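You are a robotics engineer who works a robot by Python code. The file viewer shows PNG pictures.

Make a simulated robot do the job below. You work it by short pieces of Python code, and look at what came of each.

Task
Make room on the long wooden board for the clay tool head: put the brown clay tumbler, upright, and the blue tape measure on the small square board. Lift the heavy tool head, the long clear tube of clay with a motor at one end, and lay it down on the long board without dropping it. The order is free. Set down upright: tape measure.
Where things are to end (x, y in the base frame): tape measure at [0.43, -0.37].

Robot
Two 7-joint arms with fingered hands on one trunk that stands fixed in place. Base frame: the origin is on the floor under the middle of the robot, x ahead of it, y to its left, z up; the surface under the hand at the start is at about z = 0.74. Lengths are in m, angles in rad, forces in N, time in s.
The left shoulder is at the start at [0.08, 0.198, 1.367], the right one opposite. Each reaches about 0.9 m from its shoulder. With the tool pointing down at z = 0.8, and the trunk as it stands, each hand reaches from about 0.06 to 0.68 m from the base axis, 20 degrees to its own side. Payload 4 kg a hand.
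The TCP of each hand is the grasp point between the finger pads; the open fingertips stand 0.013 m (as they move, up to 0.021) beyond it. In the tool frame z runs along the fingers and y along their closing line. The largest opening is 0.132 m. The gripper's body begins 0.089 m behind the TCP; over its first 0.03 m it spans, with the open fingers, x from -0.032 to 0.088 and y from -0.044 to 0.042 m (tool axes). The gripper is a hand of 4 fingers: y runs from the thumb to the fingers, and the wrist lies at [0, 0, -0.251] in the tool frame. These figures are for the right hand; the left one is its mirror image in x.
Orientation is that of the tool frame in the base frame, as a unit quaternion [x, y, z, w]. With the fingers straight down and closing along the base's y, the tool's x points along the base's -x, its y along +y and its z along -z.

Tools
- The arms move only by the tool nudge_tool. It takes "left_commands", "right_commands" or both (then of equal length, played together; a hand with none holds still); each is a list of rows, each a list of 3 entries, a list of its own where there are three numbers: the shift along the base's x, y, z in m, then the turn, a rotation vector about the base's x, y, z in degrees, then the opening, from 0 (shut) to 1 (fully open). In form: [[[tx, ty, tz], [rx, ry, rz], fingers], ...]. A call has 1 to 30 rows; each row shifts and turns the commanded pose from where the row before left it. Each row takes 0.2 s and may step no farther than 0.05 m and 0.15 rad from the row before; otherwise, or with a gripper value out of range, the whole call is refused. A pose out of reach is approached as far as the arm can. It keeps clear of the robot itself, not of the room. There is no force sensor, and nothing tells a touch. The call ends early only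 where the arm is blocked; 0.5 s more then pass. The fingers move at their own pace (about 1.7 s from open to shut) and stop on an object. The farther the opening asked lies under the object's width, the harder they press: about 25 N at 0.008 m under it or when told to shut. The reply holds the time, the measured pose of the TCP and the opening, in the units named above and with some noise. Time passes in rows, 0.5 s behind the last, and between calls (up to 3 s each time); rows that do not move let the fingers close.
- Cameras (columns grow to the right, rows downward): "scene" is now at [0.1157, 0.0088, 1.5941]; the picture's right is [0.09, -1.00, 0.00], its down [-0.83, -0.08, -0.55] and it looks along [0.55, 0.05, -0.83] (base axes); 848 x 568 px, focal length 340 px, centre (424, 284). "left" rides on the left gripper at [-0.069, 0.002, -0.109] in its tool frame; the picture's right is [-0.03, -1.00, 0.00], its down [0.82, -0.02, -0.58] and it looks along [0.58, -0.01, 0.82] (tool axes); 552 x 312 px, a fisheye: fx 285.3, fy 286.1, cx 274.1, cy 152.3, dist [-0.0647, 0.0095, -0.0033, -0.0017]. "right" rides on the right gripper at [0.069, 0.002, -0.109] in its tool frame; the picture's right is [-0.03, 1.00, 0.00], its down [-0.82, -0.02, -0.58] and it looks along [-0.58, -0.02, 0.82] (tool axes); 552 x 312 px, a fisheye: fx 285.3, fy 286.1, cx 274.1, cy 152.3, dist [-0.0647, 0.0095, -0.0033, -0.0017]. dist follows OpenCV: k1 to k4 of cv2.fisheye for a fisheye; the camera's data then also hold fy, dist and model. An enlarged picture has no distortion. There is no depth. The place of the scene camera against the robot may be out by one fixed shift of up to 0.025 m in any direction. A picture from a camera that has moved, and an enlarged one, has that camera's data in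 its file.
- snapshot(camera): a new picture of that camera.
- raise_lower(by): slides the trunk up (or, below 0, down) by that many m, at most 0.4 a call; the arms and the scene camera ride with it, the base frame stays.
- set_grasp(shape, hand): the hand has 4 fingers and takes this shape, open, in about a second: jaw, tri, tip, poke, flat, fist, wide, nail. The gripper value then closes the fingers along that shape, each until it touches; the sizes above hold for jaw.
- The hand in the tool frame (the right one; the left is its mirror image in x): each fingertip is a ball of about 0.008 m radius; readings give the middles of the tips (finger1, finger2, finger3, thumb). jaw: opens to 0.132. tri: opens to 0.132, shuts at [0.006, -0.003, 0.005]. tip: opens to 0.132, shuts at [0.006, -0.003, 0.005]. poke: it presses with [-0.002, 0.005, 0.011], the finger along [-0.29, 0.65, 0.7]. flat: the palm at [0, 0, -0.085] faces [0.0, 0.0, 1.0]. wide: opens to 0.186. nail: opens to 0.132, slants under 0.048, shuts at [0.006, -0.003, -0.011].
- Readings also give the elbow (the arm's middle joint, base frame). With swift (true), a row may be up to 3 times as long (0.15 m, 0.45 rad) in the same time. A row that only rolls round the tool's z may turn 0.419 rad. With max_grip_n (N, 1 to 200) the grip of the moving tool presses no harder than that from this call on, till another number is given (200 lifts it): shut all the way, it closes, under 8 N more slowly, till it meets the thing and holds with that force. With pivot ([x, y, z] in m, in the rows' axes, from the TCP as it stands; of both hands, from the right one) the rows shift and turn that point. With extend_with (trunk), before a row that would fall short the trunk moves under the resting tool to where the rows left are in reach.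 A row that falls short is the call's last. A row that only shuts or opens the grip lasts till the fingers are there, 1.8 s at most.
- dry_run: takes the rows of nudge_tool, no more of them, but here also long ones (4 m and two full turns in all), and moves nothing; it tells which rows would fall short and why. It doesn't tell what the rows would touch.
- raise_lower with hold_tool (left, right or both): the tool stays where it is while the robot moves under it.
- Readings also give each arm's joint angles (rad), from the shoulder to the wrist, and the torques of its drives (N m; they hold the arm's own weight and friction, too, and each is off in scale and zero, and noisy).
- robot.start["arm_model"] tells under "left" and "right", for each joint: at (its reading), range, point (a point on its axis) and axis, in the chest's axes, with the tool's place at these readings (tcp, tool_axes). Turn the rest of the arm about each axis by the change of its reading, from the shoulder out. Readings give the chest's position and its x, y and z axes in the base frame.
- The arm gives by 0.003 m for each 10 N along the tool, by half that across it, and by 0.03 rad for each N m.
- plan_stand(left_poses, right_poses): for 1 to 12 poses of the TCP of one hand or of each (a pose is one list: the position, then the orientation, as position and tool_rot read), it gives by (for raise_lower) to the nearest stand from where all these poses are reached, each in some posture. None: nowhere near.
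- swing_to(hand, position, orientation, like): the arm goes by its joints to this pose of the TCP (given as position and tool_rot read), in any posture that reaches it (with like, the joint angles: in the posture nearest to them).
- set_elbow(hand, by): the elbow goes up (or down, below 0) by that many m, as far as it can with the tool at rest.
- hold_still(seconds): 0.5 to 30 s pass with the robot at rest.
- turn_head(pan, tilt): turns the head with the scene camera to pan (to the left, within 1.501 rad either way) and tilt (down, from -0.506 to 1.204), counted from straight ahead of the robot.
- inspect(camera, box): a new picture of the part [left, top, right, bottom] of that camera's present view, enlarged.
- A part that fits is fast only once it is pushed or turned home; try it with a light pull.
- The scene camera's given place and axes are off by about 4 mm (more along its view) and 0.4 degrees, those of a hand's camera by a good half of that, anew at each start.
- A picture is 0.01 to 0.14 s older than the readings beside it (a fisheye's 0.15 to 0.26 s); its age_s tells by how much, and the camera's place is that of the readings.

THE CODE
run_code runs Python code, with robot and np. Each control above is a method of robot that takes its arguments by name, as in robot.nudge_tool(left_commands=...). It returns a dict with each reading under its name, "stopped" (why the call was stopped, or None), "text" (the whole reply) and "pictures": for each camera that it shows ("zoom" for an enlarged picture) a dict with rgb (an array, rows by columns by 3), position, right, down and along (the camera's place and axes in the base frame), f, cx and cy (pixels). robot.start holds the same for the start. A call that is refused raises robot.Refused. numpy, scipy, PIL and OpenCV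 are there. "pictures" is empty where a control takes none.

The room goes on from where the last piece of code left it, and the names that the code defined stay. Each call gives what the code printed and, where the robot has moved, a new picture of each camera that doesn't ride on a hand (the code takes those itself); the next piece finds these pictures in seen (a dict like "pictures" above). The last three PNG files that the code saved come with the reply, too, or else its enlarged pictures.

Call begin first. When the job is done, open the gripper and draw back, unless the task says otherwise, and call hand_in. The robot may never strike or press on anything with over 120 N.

Request:
begin()

```text
The code runs in /workdir/runs/start0.
clock: 0.0
left_position: [0.2807, 0.4093, 0.9677]
left_tool_rot: [0.0, 1.0, 0.0, -0.001]
left_width: 0.132
left_shape: jaw
left_fingertips: [[-0.0176, 0.0744, 0.0046], [0.018, 0.0735, 0.0056], [0.0191, -0.0734, 0.0047], [-0.0181, -0.0736, 0.0048]]
left_joint angles: [0.81, -0.71, 1.218, 1.543, 1.881, 2.824, 2.641]
left_joint torques: [-0.52, 4.75, 10.3, 7.06, 0.1, -0.01, -0.07]
left_elbow: [0.0844, 0.1999, 1.1104]
right_position: [0.3082, -0.0769, 1.0282]
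right_tool_rot: [0.0, 1.0, 0.001, 0.002]
right_width: 0.1321
right_shape: jaw
right_fingertips: [[0.0173, 0.0744, 0.0052], [-0.0178, 0.0738, 0.0054], [-0.0179, -0.074, 0.0056], [0.0183, -0.0738, 0.0046]]
right_joint angles: [-0.487, -1.096, 1.66, 1.501, 1.847, 2.861, 0.763]
right_joint torques: [-0.42, 2.26, 11.0, 5.55, 0.03, 0.18, -0.04]
right_elbow: [0.0565, -0.2088, 1.1672]
trunk travel left (down, up): [-0.777, 0.063]
chest position: [0.0008, 0.0001, 1.3672]
chest axes: [[1.0, -0.0002, -0.0006], [0.0002, 1.0, -0.0004], [0.0006, 0.0004, 1.0]]
head pan, tilt: [0.096, 0.984]
at 0 s; pictures: scene
```

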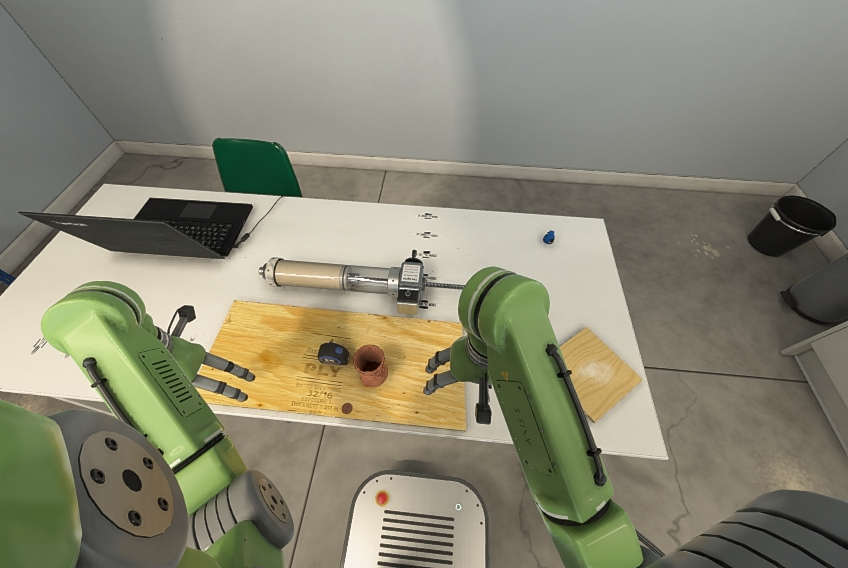

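```python
print(robot.start.keys())
print(robot.start['arm_model'])
s=robot.start['pictures']['scene']
print({k:v for k,v in s.items() if k!='rgb'})
from PIL import Image
for i,b in enumerate([[240,220,480,340],[290,320,410,420],[520,300,680,440]]):
    r=robot.inspect(camera='scene',box=b)
    z=r['pictures']['zoom']
    print({k:v for k,v in z.items() if k!='rgb'}, z['rgb'].shape)
    Image.fromarray(z['rgb']).save(f'z{i}.png')
```

```text
dict_keys(['stopped', 'text', 'clock', 'left_position', 'left_tool_rot', 'left_width', 'left_shape', 'left_fingertips', 'left_joint angles', 'left_joint torques', 'left_elbow', 'right_position', 'right_tool_rot', 'right_width', 'right_shape', 'right_fingertips', 'right_joint angles', 'right_joint torques', 'right_elbow', 'trunk travel left (down, up)', 'chest position', 'chest axes', 'head pan, tilt', 'pictures', 'arm_model'])
{'left': {'at': [0.81053, -0.71122, 1.21876, 1.54357, 1.88112, 2.82342, 2.64138], 'range': [[-1.8675, 1.8675], [-1.15192, 2.16421], [-0.45379, 1.65806], [0.03491, 2.56563], [-2.86234, 2.86234], [-2.86234, 2.86234], [-3.00197, 3.00197]], 'point': [[0.0791, 0.1969, 0.1003], [0.0791, 0.197, 0.0003], [0.0037, 0.1176, -0.127], [0.0817, 0.1996, -0.2562], [0.1528, 0.2744, -0.243], [0.2796, 0.4077, -0.1469], [0.2796, 0.4077, -0.217]], 'axis': [[-0.0006, -0.0004, 1.0], [0.7247, -0.6891, 0.0002], [0.7247, -0.6891, 0.0002], [0.7247, -0.6891, 0.0002], [-0.6108, -0.6425, -0.4628], [-0.7602, -0.4155, 0.4994], [-0.0007, -0.0005, 1.0]], 'slides': [False, False, False, False, False, False, False], 'tcp': [0.2797, 0.4078, -0.3983], 'tool_axes': [[-1.0, 0.0, -0.0007], [0.0, 1.0, 0.0005], [0.0007, 0.0005, -1.0]]}, 'right': {'at': [-0.4866, -1.09624, 1.65998, 1.50029, 1.84726, 2.86007, 0.76323], 'range': [[-1.8675, 1.8675], [-1.15192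, 2.16421], [-0.45379, 1.65806], [0.03491, 2.56563], [-2.86234, 2.86234], [-2.86234, 2.86234], [-3.00197, 3.00197]], 'point': [[0.0791, -0.1981, 0.1002], [0.0791, -0.1981, 0.0001], [-0.0529, -0.2679, -0.0768], [0.0535, -0.2117, -0.1994], [0.1446, -0.1635, -0.1848], [0.306, -0.078, -0.0864], [0.3063, -0.0779, -0.1564]], 'axis': [[0.0006, 0.0004, -1.0], [0.4676, -0.8839, -0.0001], [0.4676, -0.8839, -0.0001], [0.4676, -0.8839, -0.0001], [0.7782, 0.4117, 0.4742], [0.6279, 0.5996, -0.4963], [0.0039, 0.0024, -1.0]], 'slides': [False, False, False, False, False, False, False], 'tcp': [0.307, -0.0774, -0.3377], 'tool_axes': [[-1.0, 0.0004, -0.0039], [0.0004, 1.0, 0.0024], [0.0039, 0.0024, -1.0]]}}
{'position': array([0.1157, 0.0088, 1.5941]), 'right': array([ 9.480e-02, -9.955e-01,  4.000e-04]), 'down': array([-0.8296, -0.0792, -0.5527]), 'along': array([ 0.5502,  0.0521, -0.8334]), 'f': 339.9, 'cx': 424.0, 'cy': 284.0, 'age_s': 0.046}
{'position': array([0.1157, 0.0088, 1.5941]), 'right': array([ 9.480e-02, -9.955e-01,  4.000e-04]), 'down': array([-0.8296, -0.0792, -0.5527]), 'along': array([ 0.5502,  0.0521, -0.8334]), 'f': 1201.0, 'cx': 650.1, 'cy': 298.1, 'age_s': 0.046} (568, 848, 3)
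{'position': array([0.1157, 0.0088, 1.5941]), 'right': array([ 9.480e-02, -9.955e-01,  4.000e-04]), 'down': array([-0.8296, -0.0792, -0.5527]), 'along': array([ 0.5502,  0.0521, -0.8334]), 'f': 1930.7, 'cx': 844.3, 'cy': -204.5, 'age_s': 0.046} (568, 848, 3)
{'position': array([0.1157, 0.0088, 1.5941]), 'right': array([ 9.480e-02, -9.955e-01,  4.000e-04]), 'down': array([-0.8296, -0.0792, -0.5527]), 'along': array([ 0.5502,  0.0521, -0.8334]), 'f': 1379.1, 'cx': -290.1, 'cy': -64.9, 'age_s': 0.046} (568, 848, 3)
at 0 s; pictures: z0.png, z1.png, z2.png
```

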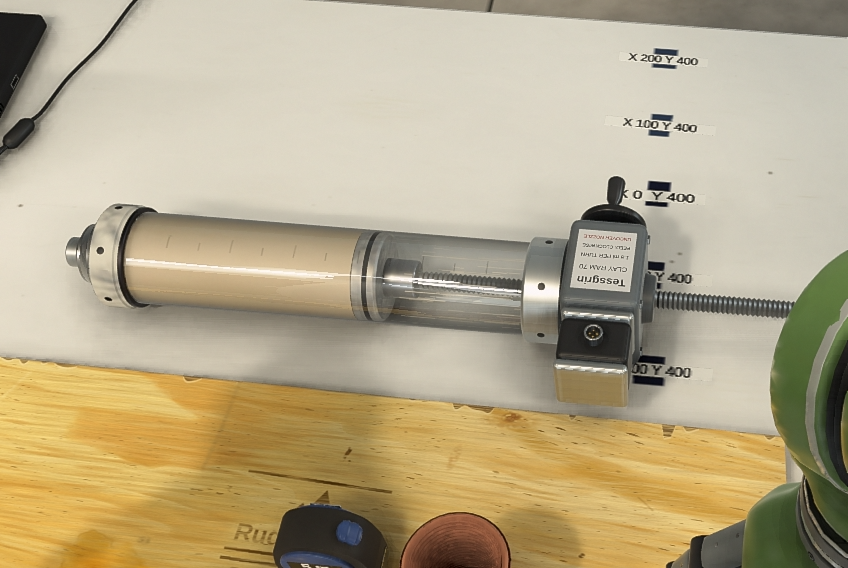

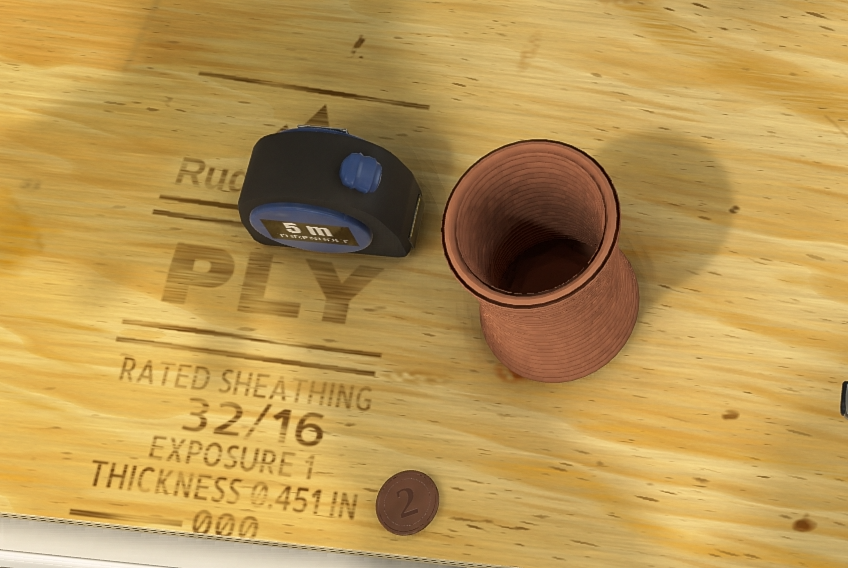

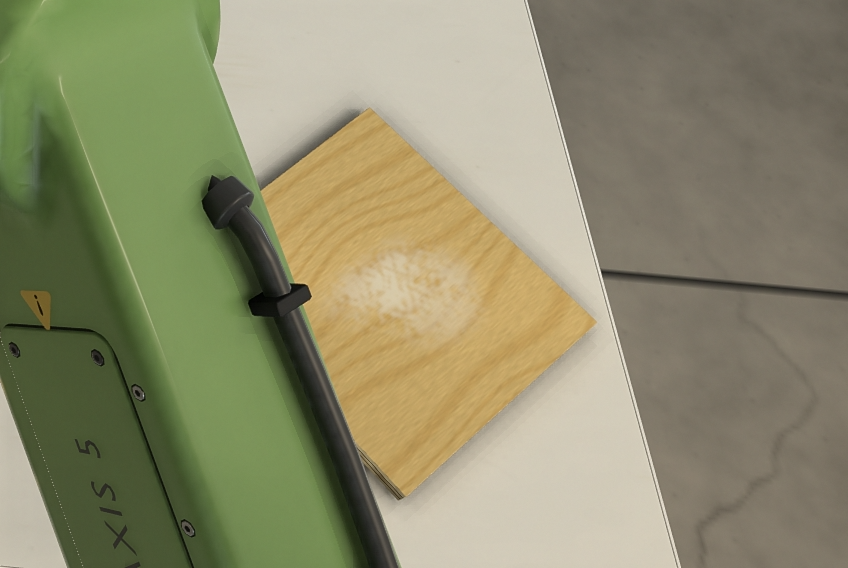

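```python
import cv2
from scipy.spatial.transform import Rotation as R
def ray(p,u,v):
    if 'dist' in p and p.get('dist') is not None and np.any(p['dist']):
        K=np.array([[p['f'],0,p['cx']],[0,p.get('fy',p['f']),p['cy']],[0,0,1.]])
        n=cv2.fisheye.undistortPoints(np.array([[[u,v]]],float),K,np.array(p['dist'],float))[0,0]
    else:
        n=[(u-p['cx'])/p['f'],(v-p['cy'])/p.get('fy',p['f'])]
    d=np.array(p['right'])*n[0]+np.array(p['down'])*n[1]+np.array(p['along'])
    return np.array(p['position']),d/np.linalg.norm(d)
def onz(p,u,v,z):
    o,d=ray(p,u,v); return o+d*(z-o[2])/d[2]
def proj(p,X):
    X=np.atleast_2d(np.array(X,float))-p['position']
    c=np.stack([X@p['right'],X@p['down'],X@p['along']],1)
    if 'dist' in p and p.get('dist') is not None and np.any(p['dist']):
        K=np.array([[p['f'],0,p['cx']],[0,p.get('fy',p['f']),p['cy']],[0,0,1.]])
        return cv2.fisheye.distortPoints((c[:,:2]/c[:,2:])[None],K,np.array(p['dist'],float))[0]
    return np.stack([p['cx']+p['f']*c[:,0]/c[:,2],p['cy']+p.get('fy',p['f'])*c[:,1]/c[:,2]],1)
def tri(obs):
    A=np.zeros((3,3));b=np.zeros(3)
    rs=[ray(*o) for o in obs]
    for o,d in rs:
        M=np.eye(3)-np.outer(d,d);A+=M;b+=M@o
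    X=np.linalg.solve(A,b)
    return X,[float(np.linalg.norm(np.cross(X-o,d))) for o,d in rs]
def snap(cam,name=None,scale=1):
    r=robot.snapshot(camera=cam); p=r['pictures'][cam]
    if name:
        im=Image.fromarray(p['rgb'])
        if scale!=1: im=im.resize((int(im.width*scale),int(im.height*scale)),Image.LANCZOS)
        im.save(name)
    return p
def zoom(cam,box,name=None):
    r=robot.inspect(camera=cam,box=box); p=r['pictures']['zoom']
    if name: Image.fromarray(p['rgb']).save(name)
    return p
np.set_printoptions(precision=4,suppress=True)
S0=robot.start['pictures']['scene']
for n,(u,v) in dict(b_fl=(234,300),b_fr=(466,322),b_nr=(466,430),sq1=(586,326),sq2=(641,378),sq3=(595,422),tape=(333,360),tum=(373,375),coin=(347,408),noz=(260,270),mot=(408,300),tab_nr=(667,458),tab_fr=(604,219)).items():
    print(n,onz(S0,u,v,0.74),onz(S0,u,v,0.752))
L0=snap('left','l.png',1.5);R0=snap('right','r.png',1.5)
print({k:v for k,v in R0.items() if k!='rgb'})
```

```text
b_fl [0.5709 0.6097 0.74  ] [0.5645 0.6013 0.752 ]
b_fr [ 0.5634 -0.0673  0.74  ] [ 0.5571 -0.0662  0.752 ]
b_nr [ 0.2797 -0.0749  0.74  ] [ 0.2774 -0.0737  0.752 ]
sq1 [ 0.5827 -0.4006  0.74  ] [ 0.5761 -0.3949  0.752 ]
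sq2 [ 0.446  -0.5156  0.74  ] [ 0.4413 -0.5082  0.752 ]
sq3 [ 0.3265 -0.3796  0.74  ] [ 0.3236 -0.3741  0.752 ]
tape [0.4185 0.2773 0.74  ] [0.4143 0.2736 0.752 ]
tum [0.3888 0.1657 0.74  ] [0.385  0.1635 0.752 ]
coin [0.3022 0.214  0.74  ] [0.2996 0.2111 0.752 ]
noz [0.6831 0.5731 0.74  ] [0.6751 0.5651 0.752 ]
mot [0.6192 0.1034 0.74  ] [0.6122 0.1021 0.752 ]
tab_nr [ 0.2636 -0.527   0.74  ] [ 0.2615 -0.5195  0.752 ]
tab_fr [ 1.0068 -0.5312  0.74  ] [ 0.9943 -0.5236  0.752 ]
{'position': array([ 0.2406, -0.0751,  1.1372]), 'right': array([0.0254, 0.9997, 0.0011]), 'down': array([ 0.8148, -0.0214,  0.5794]), 'along': array([ 0.5793, -0.0139, -0.815 ]), 'f': 285.3, 'cx': 274.1, 'cy': 152.3, 'fy': 286.1, 'dist': array([-0.0647,  0.0095, -0.0033, -0.0017]), 'model': 'fisheye', 'age_s': 0.189}
at 0 s; pictures: l.png, r.png
```

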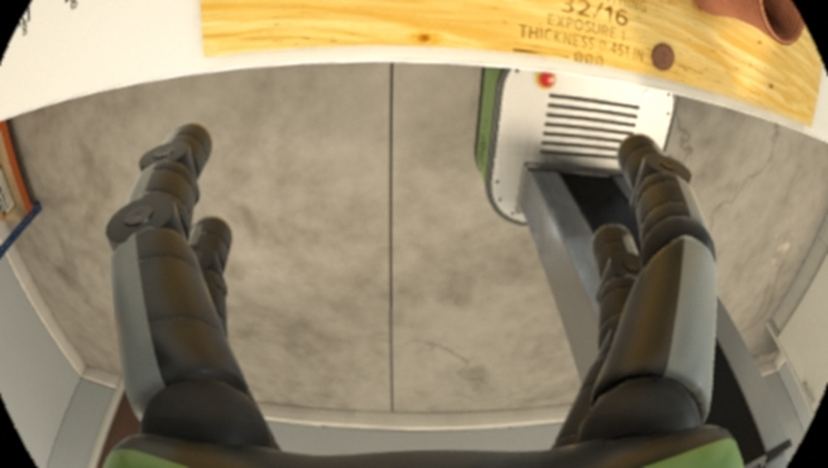

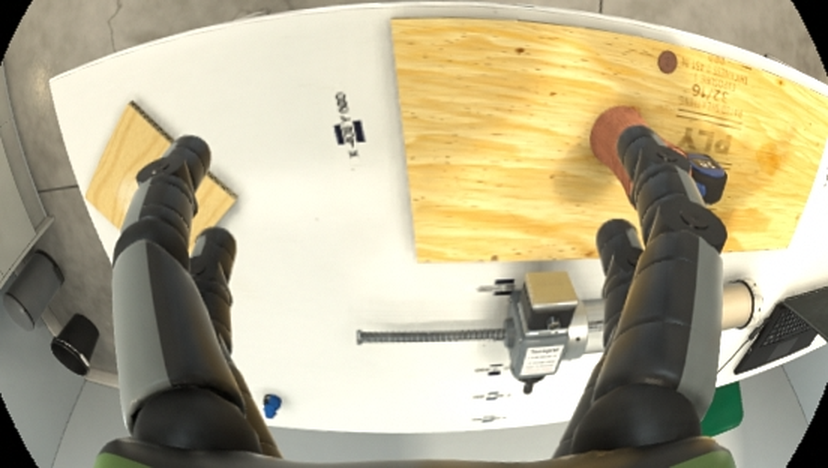

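```python
Ra=zoom('right',[20,40,200,190],'ra.png')
Rb=zoom('right',[230,0,480,200],'rb.png')
Rc=zoom('right',[220,160,420,290],'rc.png')
for p in (Ra,Rb,Rc): print({k:v for k,v in p.items() if k!='rgb'},p['rgb'].shape)
```

```text
{'position': array([ 0.2406, -0.0751,  1.1372]), 'right': array([0.0254, 0.9997, 0.0011]), 'down': array([ 0.8148, -0.0214,  0.5794]), 'along': array([ 0.5793, -0.0139, -0.815 ]), 'f': 425.9, 'cx': 666.4, 'cy': 378.9, 'age_s': 0.189} (552, 552, 3)
{'position': array([ 0.2406, -0.0751,  1.1372]), 'right': array([0.0254, 0.9997, 0.0011]), 'down': array([ 0.8148, -0.0214,  0.5794]), 'along': array([ 0.5793, -0.0139, -0.815 ]), 'f': 425.5, 'cx': 75.1, 'cy': 405.4, 'age_s': 0.189} (552, 552, 3)
{'position': array([ 0.2406, -0.0751,  1.1372]), 'right': array([0.0254, 0.9997, 0.0011]), 'down': array([ 0.8148, -0.0214,  0.5794]), 'along': array([ 0.5793, -0.0139, -0.815 ]), 'f': 642.8, 'cx': 136.7, 'cy': 71.7, 'age_s': 0.189} (552, 552, 3)
at 0 s; pictures: ra.png, rb.png, rc.png
```

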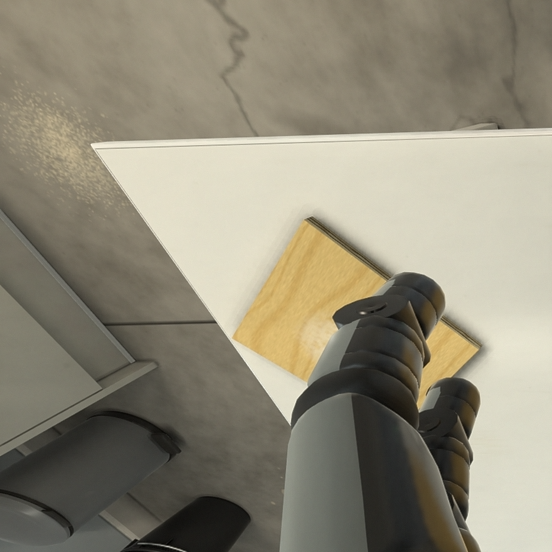

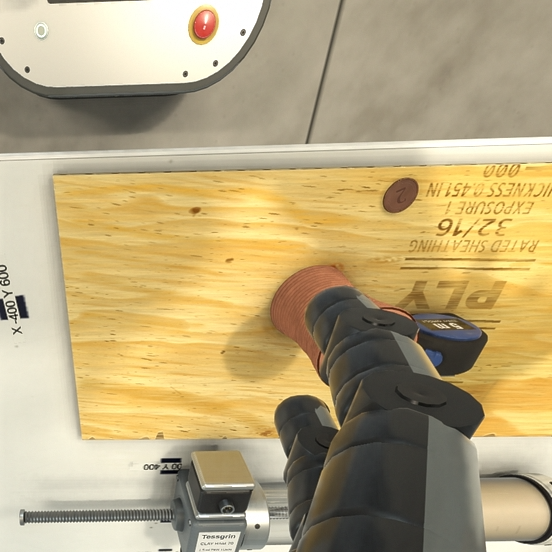

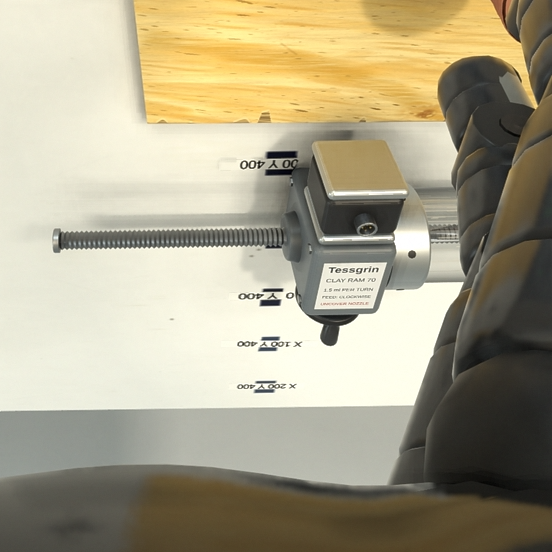

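```python
ST=dict(robot.start)
GRIP={'left':1.0,'right':1.0}
def upd(r):
    global ST
    for k,v in r.items():
        if k not in('pictures',): ST[k]=v
    if r.get('stopped'): print('STOPPED:',r['stopped'])
    return r
def pose(h): return np.array(ST[h+'_position'],float),R.from_quat(ST[h+'_tool_rot'])
def show(hs=('left','right')):
    for h in hs:
        p,r=pose(h); print(h,p,'z',r.as_matrix()[:,2],'y',r.as_matrix()[:,1],'w',ST[h+'_width'],'\n  q',ST[h+'_joint angles'],'tau',ST[h+'_joint torques'],'elb',ST[h+'_elbow'])
    print('clock',ST['clock'],'chest',ST['chest position'])
DOWN=R.from_quat([0,1,0,0])
def ori(yaw=0,pitch=0,roll=0):
    # pitch>0 : fingers lean forward (+x before yaw)
    return R.from_euler('z',yaw,degrees=True)*R.from_euler('y',-pitch,degrees=True)*R.from_euler('x',roll,degrees=True)*DOWN
def mkrows(h,pos=None,rot=None,g=None,step=0.03,astep=6.,n=None,frm=None):
    p,r=frm if frm is not None else pose(h)
    d=np.zeros(3) if pos is None else np.array(pos,float)-p
    rv=np.zeros(3) if rot is None else np.degrees((rot*r.inv()).as_rotvec())
    if n is None: n=max(1,int(np.ceil(np.linalg.norm(d)/step)),int(np.ceil(np.linalg.norm(rv)/astep)))
    g=GRIP[h] if g is None else g
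    return [[(d/n).tolist(),(rv/n).tolist(),float(g)] for _ in range(n)]
def play(rows,**kw):
    n=len(next(iter(rows.values())))
    for i in range(0,n,30):
        r=upd(robot.nudge_tool(**{h+'_commands':v[i:i+30] for h,v in rows.items()},**kw))
        for h,v in rows.items(): GRIP[h]=v[i:i+30][-1][2]
        if r.get('stopped'): print(r['text']); break
    return r
def go(h,pos=None,rot=None,g=None,step=0.03,astep=6.,n=None,**kw):
    r=play({h:mkrows(h,pos,rot,g,step,astep,n)},**kw)
    p,rr=pose(h)
    print(h,'at',p,'err',None if pos is None else np.array(pos)-p,'rot err',None if rot is None else np.degrees((rot*rr.inv()).as_rotvec()),'w',ST[h+'_width'])
    return r
def dry(h,pos,rot,frm=None):
    r=robot.dry_run(**{h+'_commands':mkrows(h,pos,rot,step=0.05,astep=8,frm=frm)[:30]}); return r['text']
print(dry('right',[0.30,-0.36,1.03],ori(0)))
r=go('right',[0.30,-0.36,1.03],ori(0))
print(r['text'])
R1=snap('right','r.png',1.5)
R1a=zoom('right',[170,60,380,260],'ra.png')
```

```text
right hand would fall short: row 1, 2, 3, 4, 6 (row 1: joint 2, 3, 6 at its end (1 is at the shoulder); short by 0.009 m and 0.0 rad; no clear posture reaches the last pose from here; it does with the tool turned by [0.367, -0.367, 0.0] rad about the base axes; with extend_with the robot looks for a place from which the rows are in reach)
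right fingertips at the last pose, as now bent (base frame): [[0.281, -0.286, 1.026], [0.317, -0.286, 1.026], [0.317, -0.434, 1.026], [0.281, -0.434, 1.026]]
right at [ 0.3062 -0.1188  1.0269] err [-0.0062 -0.2412  0.0031] rot err [-0.2292  0.1146  0.    ] w 0.1321
clock: 0.9
left_position: [0.2803, 0.4093, 0.9675]
left_tool_rot: [0.0, 1.0, 0.0, -0.001]
left_width: 0.132
left_shape: jaw
left_fingertips: [[-0.0176, 0.0744, 0.0046], [0.018, 0.0735, 0.0056], [0.0191, -0.0734, 0.0047], [-0.0181, -0.0736, 0.0048]]
left_joint angles: [0.812, -0.71, 1.218, 1.543, 1.881, 2.824, 2.641]
left_joint torques: [-0.58, 5.05, 10.78, 6.86, 0.1, -0.05, -0.06]
left_elbow: [0.0815, 0.2009, 1.1092]
right_position: [0.3062, -0.1188, 1.0269]
right_tool_rot: [0.0, 1.0, 0.002, 0.001]
right_width: 0.1321
right_shape: jaw
right_fingertips: [[0.0173, 0.0744, 0.0052], [-0.0178, 0.0738, 0.0054], [-0.0179, -0.074, 0.0056], [0.0183, -0.0738, 0.0046]]
right_joint angles: [-0.333, -1.176, 1.639, 1.593, 1.881, 2.826, 0.642]
right_joint torques: [-0.96, 1.51, 10.98, 5.39, -0.03, 0.24, 0.03]
right_elbow: [0.0368, -0.2145, 1.1665]
right hand out of reach, approached as far as the arm can: row 2 (row 2: joint 2, 3, 6 at its end (1 is at the shoulder); short by 0.016 m and 0.0 rad)
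right joints allow a turn about the tool's z of: [2.269, -3.491]
trunk travel left (down, up): [-0.777, 0.063]
chest position: [0.0005, -0.0001, 1.3672]
chest axes: [[1.0, 0.0001, -0.0004], [-0.0001, 1.0, -0.0003], [0.0004, 0.0003, 1.0]]
head pan, tilt: [0.094, 0.984]
at 1 s; pictures: scene, r.png, ra.png
```

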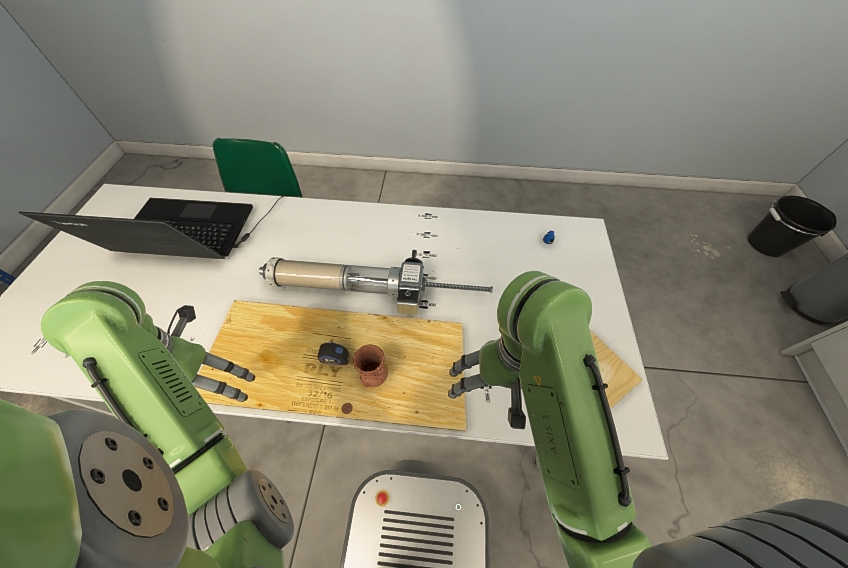

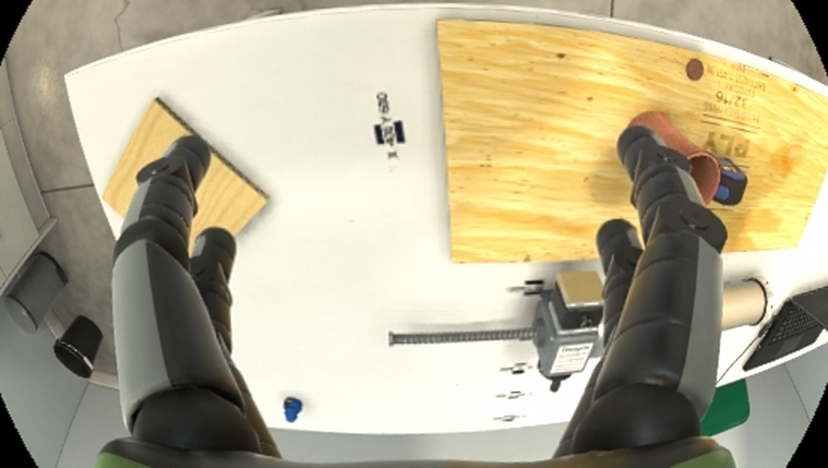

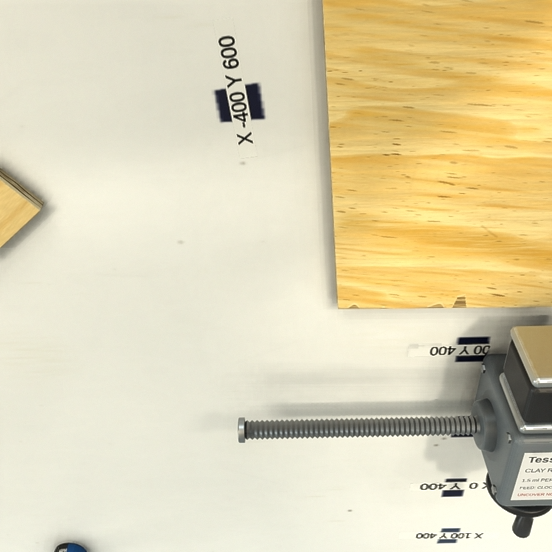

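```python
from scipy.optimize import least_squares
AM=robot.start['arm_model']
def fk(h,q,cz=None,full=False):
    m=AM[h]; Rm=np.eye(3); t=np.zeros(3); pts=[]
    for i in range(7):
        a=np.array(m['axis'][i]);a=a/np.linalg.norm(a);p=np.array(m['point'][i])
        pts.append(Rm@p+t)
        Ri=R.from_rotvec(a*(q[i]-m['at'][i])).as_matrix()
        t=Rm@(p-Ri@p)+t; Rm=Rm@Ri
    c=np.array([0.0007,0,ST['chest position'][2] if cz is None else cz])
    P=Rm@np.array(m['tcp'])+t+c
    Rt=Rm@np.array(m['tool_axes']).T
    if full: return P,Rt,np.array(pts)+c
    return P,Rt
def ik(h,pos,rot,q0=None,cz=None,marg=0.02,w=0.002):
    rg=np.array(AM[h]['range']); lo=rg[:,0]+marg; hi=rg[:,1]-marg
    q0=np.clip(np.array(ST[h+'_joint angles'] if q0 is None else q0,float),lo+1e-4,hi-1e-4)
    Rd=rot.as_matrix()
    def f(q):
        P,Rt=fk(h,q,cz)
        return np.r_[P-pos,0.2*R.from_matrix(Rt@Rd.T).as_rotvec(),w*(q-q0)]
    s=least_squares(f,q0,bounds=(lo,hi),max_nfev=60)
    e=f(s.x); return s.x,np.linalg.norm(e[:3]),np.linalg.norm(e[3:6])/0.2
for h in('left','right'): print(fk(h,ST[h+'_joint angles'])[0],ST[h+'_position'])
import time;t=time.time()
for z in (1.0,0.93,0.86,0.79):
    print('z',z)
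    for x in (0.3,0.4,0.5,0.6,0.66):
        print(x,[ '%.3f'%ik('right',[x,y,z],ori(0))[1] for y in (0.3,0.17,0.0,-0.2,-0.37,-0.45)])
print(time.time()-t)
```

```text
[0.2803 0.4081 0.9688] [0.2803, 0.4093, 0.9675]
[ 0.3067 -0.119   1.0279] [0.3062, -0.1188, 1.0269]
z 1.0
0.3 ['0.000', '0.000', '0.000', '0.000', '0.000', '0.000']
0.4 ['0.000', '0.000', '0.000', '0.000', '0.000', '0.000']
0.5 ['0.006', '0.000', '0.000', '0.000', '0.000', '0.000']
0.6 ['0.034', '0.001', '0.000', '0.000', '0.000', '0.000']
0.66 ['0.054', '0.020', '0.000', '0.000', '0.000', '0.000']
z 0.93
0.3 ['0.000', '0.000', '0.000', '0.000', '0.000', '0.000']
0.4 ['0.000', '0.000', '0.000', '0.000', '0.000', '0.000']
0.5 ['0.013', '0.000', '0.000', '0.000', '0.000', '0.000']
0.6 ['0.043', '0.007', '0.000', '0.000', '0.000', '0.000']
0.66 ['0.065', '0.028', '0.000', '0.000', '0.000', '0.005']
z 0.86
0.3 ['0.000', '0.000', '0.000', '0.000', '0.000', '0.000']
0.4 ['0.001', '0.000', '0.000', '0.000', '0.000', '0.000']
0.5 ['0.024', '0.000', '0.000', '0.000', '0.000', '0.000']
0.6 ['0.056', '0.018', '0.000', '0.000', '0.000', '0.000']
0.66 ['0.080', '0.040', '0.008', '0.000', '0.004', '0.016']
z 0.79
0.3 ['0.000', '0.000', '0.000', '0.000', '0.000', '0.000']
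0.4 ['0.014', '0.000', '0.000', '0.000', '0.000', '0.000']
0.5 ['0.041', '0.001', '0.000', '0.000', '0.000', '0.000']
0.6 ['0.077', '0.034', '0.001', '0.000', '0.000', '0.008']
0.66 ['0.104', '0.059', '0.023', '0.009', '0.019', '0.032']
15.60949969291687
at 1 s; pictures: none, as the robot has not moved
```

```python
def safe_go(h,pos,rot,**kw):
    t=dry(h,pos,rot)
    if 'short' in t.split('\n')[0] and 'would fall short' in t:
        print('NOT MOVED:',t); return None
    return go(h,pos,rot,**kw)
print(dry('right',[0.38,-0.38,0.97],ori(0)))
r=safe_go('right',[0.38,-0.38,0.97],ori(0))
show()
R2=snap('right','r.png',1.5)
R2a=zoom('right',[150,40,400,290],'ra.png')
```

```text
right hand would fall short: row 3, 4, 5, 6 (row 3: the arm would meet the robot's body; short by 0.029 m and 0.0 rad; another posture of the arm reaches the last pose; with extend_with the robot looks for a place from which the rows are in reach)
right fingertips at the last pose, as now bent (base frame): [[0.364, -0.305, 0.966], [0.4, -0.305, 0.966], [0.4, -0.453, 0.967], [0.364, -0.453, 0.966]]
NOT MOVED: right hand would fall short: row 3, 4, 5, 6 (row 3: the arm would meet the robot's body; short by 0.029 m and 0.0 rad; another posture of the arm reaches the last pose; with extend_with the robot looks for a place from which the rows are in reach)
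right fingertips at the last pose, as now bent (base frame): [[0.364, -0.305, 0.966], [0.4, -0.305, 0.966], [0.4, -0.453, 0.967], [0.364, -0.453, 0.966]]
left [0.2803 0.4093 0.9675] z [-0.002  0.    -1.   ] y [0. 1. 0.] w 0.132 
  q [0.812, -0.71, 1.218, 1.543, 1.881, 2.824, 2.641] tau [-0.58, 5.05, 10.78, 6.86, 0.1, -0.05, -0.06] elb [0.0815, 0.2009, 1.1092]
right [ 0.3062 -0.1188  1.0269] z [ 0.002  0.004 -1.   ] y [-0.     1.     0.004] w 0.1321 
  q [-0.333, -1.176, 1.639, 1.593, 1.881, 2.826, 0.642] tau [-0.96, 1.51, 10.98, 5.39, -0.03, 0.24, 0.03] elb [0.0368, -0.2145, 1.1665]
clock 0.9 chest [0.0005, -0.0001, 1.3672]
at 1 s; pictures: scene, r.png, ra.png
```

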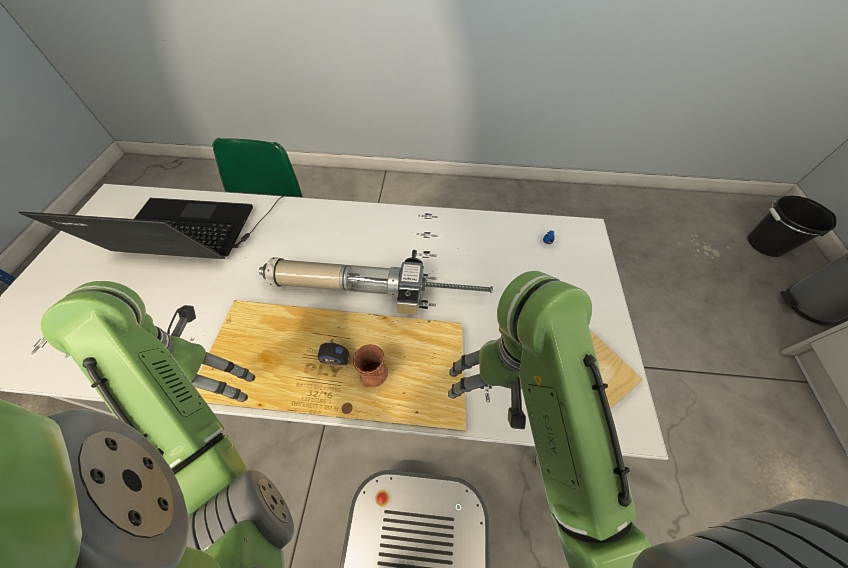

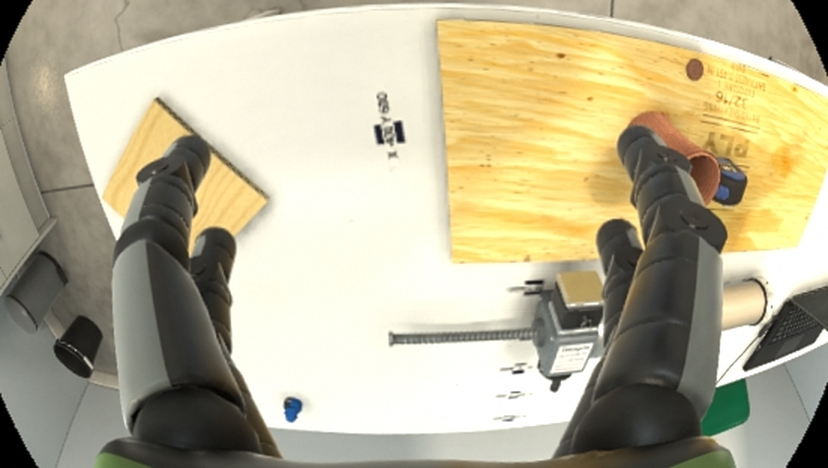

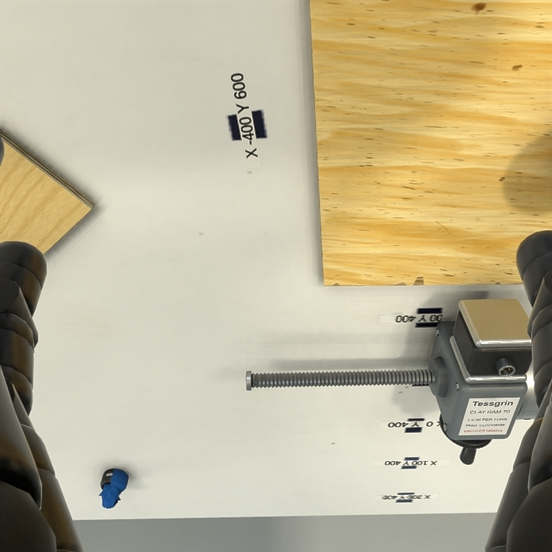

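```python
def route_rows(h,wps,step=0.03,astep=6.,frm=None):
    cur=frm if frm is not None else pose(h); rows=[]
    for wp in wps:
        pos=cur[0] if wp[0] is None else np.array(wp[0],float); rot=cur[1] if wp[1] is None else wp[1]
        g=wp[2] if len(wp)>2 else (rows[-1][2] if rows else None)
        rows+=mkrows(h,pos,rot,g,step,astep,frm=cur); cur=(pos,rot)
    return rows
def dryr(h,wps):
    rows=route_rows(h,wps,0.05,8.)
    if len(rows)>30: rows=route_rows(h,wps,0.1,16.)
    return robot.dry_run(**{h+'_commands':rows})['text'].split('\n')[0]
def route(h,wps,step=0.03,astep=6.,check=True,**kw):
    if check:
        t=dryr(h,wps)
        if 'would fall short' in t: print('NOT MOVED:',t); return None
    r=play({h:route_rows(h,wps,step,astep)},**kw)
    p,rr=pose(h); print(h,'at',p,'z',rr.as_matrix()[:,2],'y',rr.as_matrix()[:,1],'w',ST[h+'_width'],'q',ST[h+'_joint angles'])
    return r
for wps in ([([0.45,-0.12,0.99],ori(0)),([0.45,-0.38,0.97],ori(0))],
            [([0.42,-0.12,0.97],ori(0)),([0.42,-0.38,0.95],ori(0))],
            [([0.42,-0.12,0.97],ori(0)),([0.42,-0.38,0.95],ori(0)),([0.36,-0.38,0.93],ori(0))]):
    print(dryr('right',wps))
```

```text
every row is in reach
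every row is in reach
every row is in reach
at 1 s; pictures: scene
```

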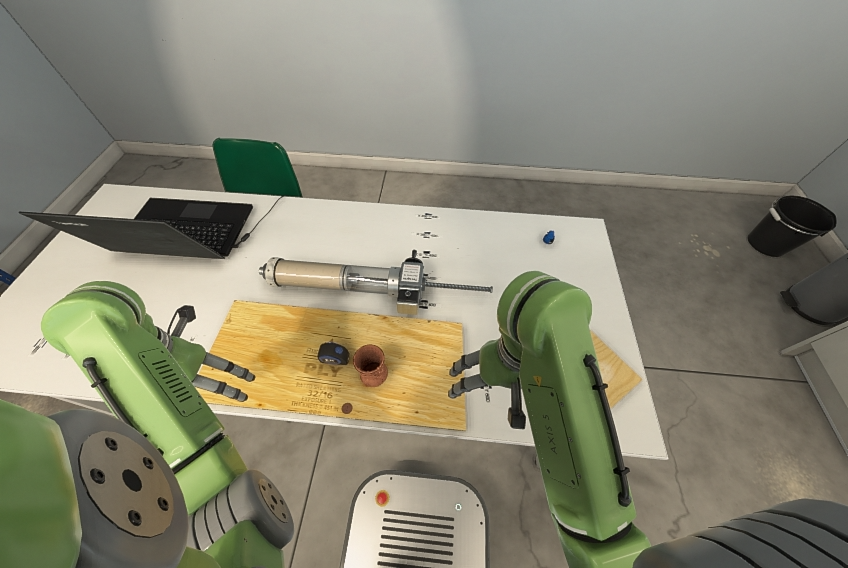

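```python
route('right',[([0.42,-0.12,0.97],ori(0)),([0.42,-0.38,0.95],ori(0)),([0.36,-0.38,0.93],ori(0))])
show()
R2=snap('right','r.png',1.5)
R2a=zoom('right',[140,20,410,290],'ra.png')
```

```text
right at [ 0.3639 -0.3785  0.9312] z [ 0.006  0.    -1.   ] y [0. 1. 0.] w 0.1321 q [0.569, -0.66, 1.349, 1.157, 2.281, 2.334, 0.14]
left [0.2805 0.4092 0.9677] z [-0.002  0.    -1.   ] y [0. 1. 0.] w 0.132 
  q [0.81, -0.691, 1.176, 1.56, 1.897, 2.806, 2.656] tau [-0.34, 4.41, 11.01, 6.4, 0.02, -0.01, -0.11] elb [0.0808, 0.1993, 1.1133]
right [ 0.3639 -0.3785  0.9312] z [ 0.006  0.    -1.   ] y [0. 1. 0.] w 0.1321 
  q [0.569, -0.66, 1.349, 1.157, 2.281, 2.334, 0.14] tau [-0.85, 5.42, 12.14, 5.86, -0.01, 0.22, -0.07] elb [0.1057, -0.2158, 1.1305]
clock 4.7 chest [0.0002, 0.0002, 1.374]
at 5 s; pictures: scene, r.png, ra.png
```

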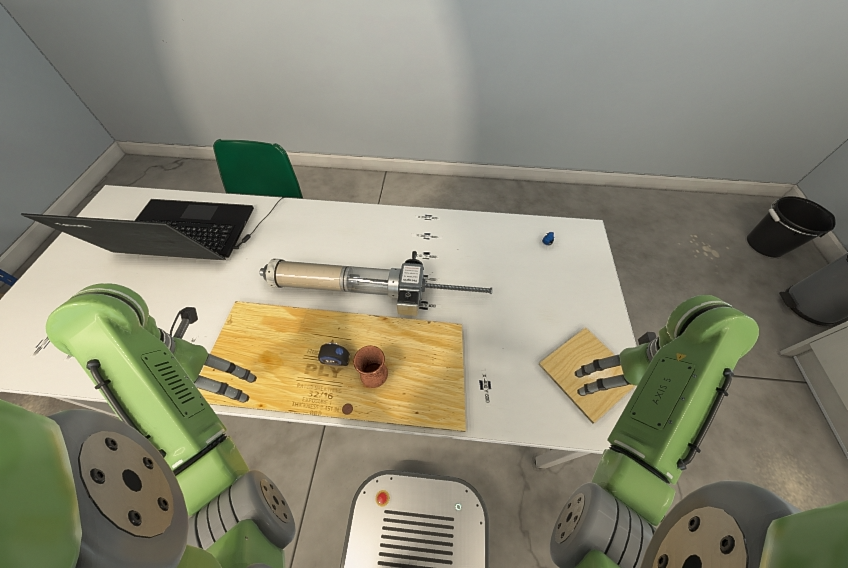

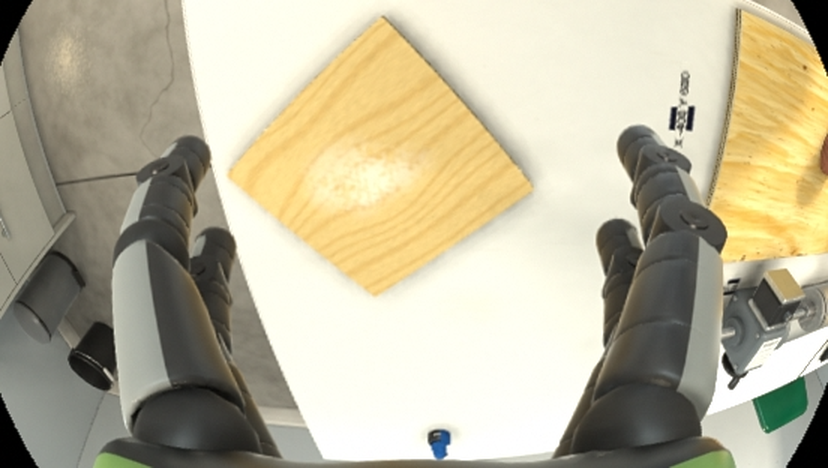

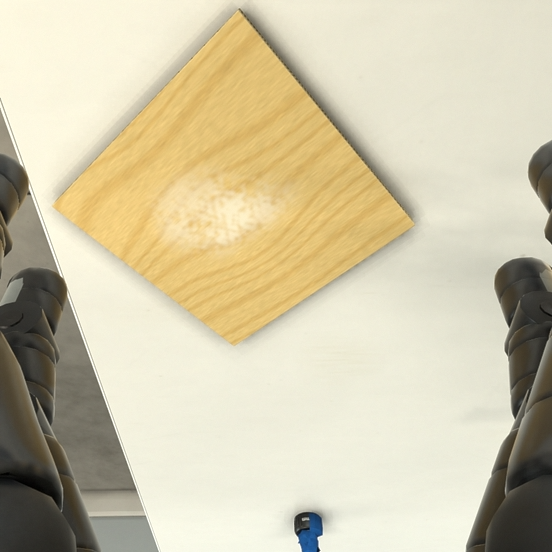

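```python
for n,a,b in [('near',(306.5,218.5),(239.5,9.5)),('right',(233,338),(53.5,206)),('left',(480.5,346.5),(413,224.5))]:
    print(n,tri([(Ra,*a),(R2a,*b)]))
for z in (0.74,0.75,0.76):
    c=[onz(R2a,*b,z) for b in [(239.5,9.5),(53.5,206),(234,345),(413,224.5)]]
    print(z,np.array(c),[np.linalg.norm(c[i]-c[i-1]) for i in range(4)],np.mean(c,0))
S1=seen['scene']
Sq=zoom('scene',[520,310,660,440],'a.png')
Sl=zoom('scene',[400,270,530,440],'b.png')
```

```text
near (array([ 0.3322, -0.3958,  0.7476]), [0.0028817983038688408, 0.0028817983038689054])
right (array([ 0.4501, -0.5347,  0.7466]), [0.0030200105744175054, 0.0030200105744175205])
left (array([ 0.4713, -0.2803,  0.7435]), [0.0009967631477781629, 0.000996763147778141])
0.74 [[ 0.3303 -0.3967  0.74  ]
 [ 0.4501 -0.5377  0.74  ]
 [ 0.5911 -0.4195  0.74  ]
 [ 0.4722 -0.2793  0.74  ]] [np.float64(0.18418310462908213), np.float64(0.18502867781503435), np.float64(0.1839905882080497), np.float64(0.183789271705066)] [ 0.4609 -0.4083  0.74  ]
0.75 [[ 0.3291 -0.396   0.75  ]
 [ 0.4449 -0.5323  0.75  ]
 [ 0.5812 -0.4181  0.75  ]
 [ 0.4663 -0.2826  0.75  ]] [np.float64(0.17802930895153177), np.float64(0.17884663044400084), np.float64(0.1778432247530531), np.float64(0.1776486344947396)] [ 0.4554 -0.4073  0.75  ]
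0.76 [[ 0.3279 -0.3954  0.76  ]
 [ 0.4397 -0.5269  0.76  ]
 [ 0.5713 -0.4166  0.76  ]
 [ 0.4604 -0.2859  0.76  ]] [np.float64(0.17187551327398143), np.float64(0.17266458307296725), np.float64(0.1716958612980564), np.float64(0.17150799728441335)] [ 0.4498 -0.4062  0.76  ]
at 5 s; pictures: a.png, b.png
```

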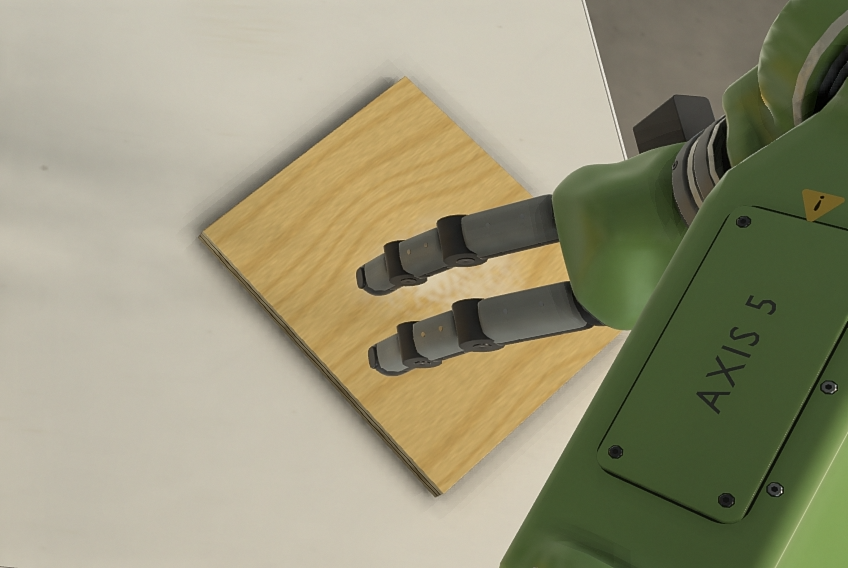

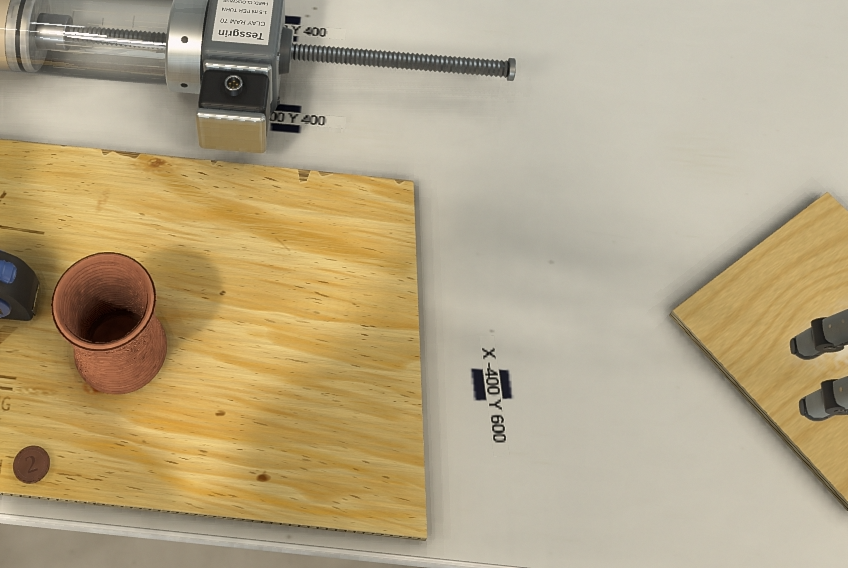

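```python
print(dryr('left',[([0.30,0.55,1.0],ori(0))]))
print(dryr('right',[([0.42,-0.36,0.96],ori(0)),([0.42,-0.1,0.97],ori(0)),([0.33,0.05,0.97],ori(0))]))
route('left',[([0.30,0.55,1.0],ori(0))])
route('right',[([0.42,-0.36,0.96],ori(0)),([0.42,-0.1,0.97],ori(0)),([0.33,0.05,0.97],ori(0))])
R3=snap('right','r.png',1.5)
R3a=zoom('right',[150,0,460,310],'ra.png')
```

```text
every row is in reach
every row is in reach
left at [0.2987 0.5495 1.0003] z [-0.002  0.    -1.   ] y [0. 1. 0.] w 0.132 q [1.014, -0.215, 1.183, 1.065, 1.934, 2.765, 2.491]
right at [0.327  0.0502 0.9717] z [ 0.002 -0.002 -1.   ] y [ 0.     1.    -0.002] w 0.1321 q [-0.785, -0.524, 1.244, 1.267, 2.051, 2.628, 1.267]
at 12 s; pictures: scene, r.png, ra.png
```

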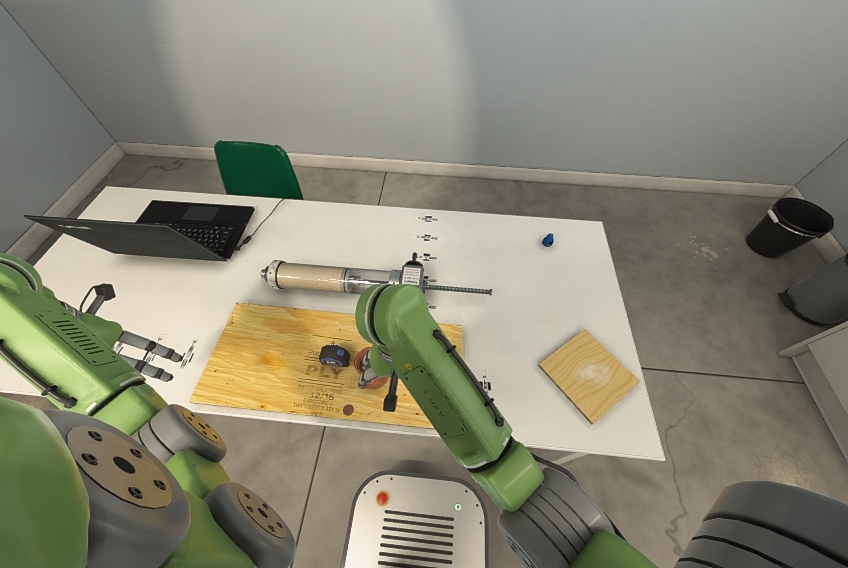

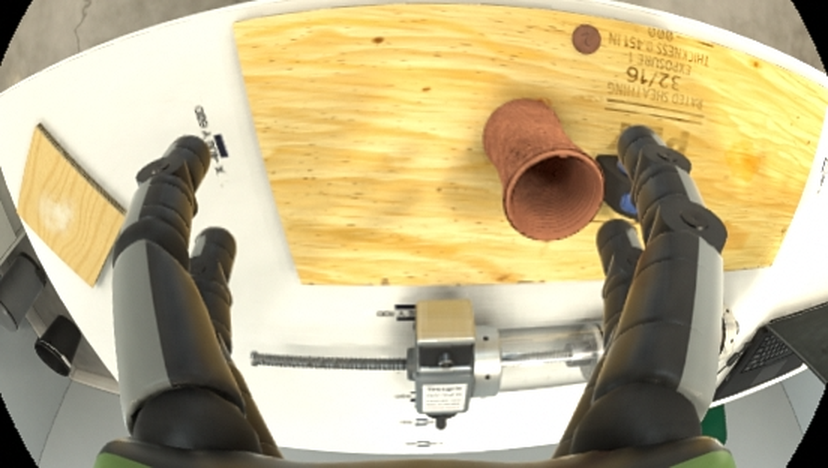

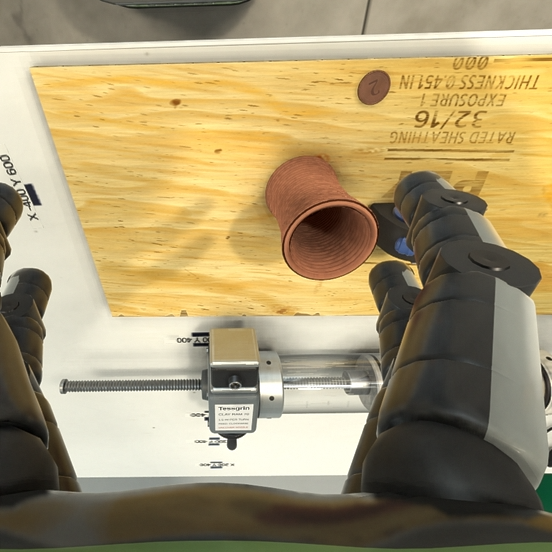

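```python
R3b=zoom('right',[300,40,430,170],'a.png')
route('right',[([0.33,0.24,0.98],ori(0))])
R4=snap('right')
R4a=zoom('right',[150,0,460,310],'b.png')
R4b=zoom('right',[160,40,330,210],'c.png')
```

```text
right at [0.3305 0.2395 0.9796] z [ 0.    -0.004 -1.   ] y [ 0.     1.    -0.004] w 0.1321 q [-1.051, 0.243, 0.773, 0.913, 2.157, 2.498, 1.637]
at 14 s; pictures: scene, a.png, b.png, c.png
```

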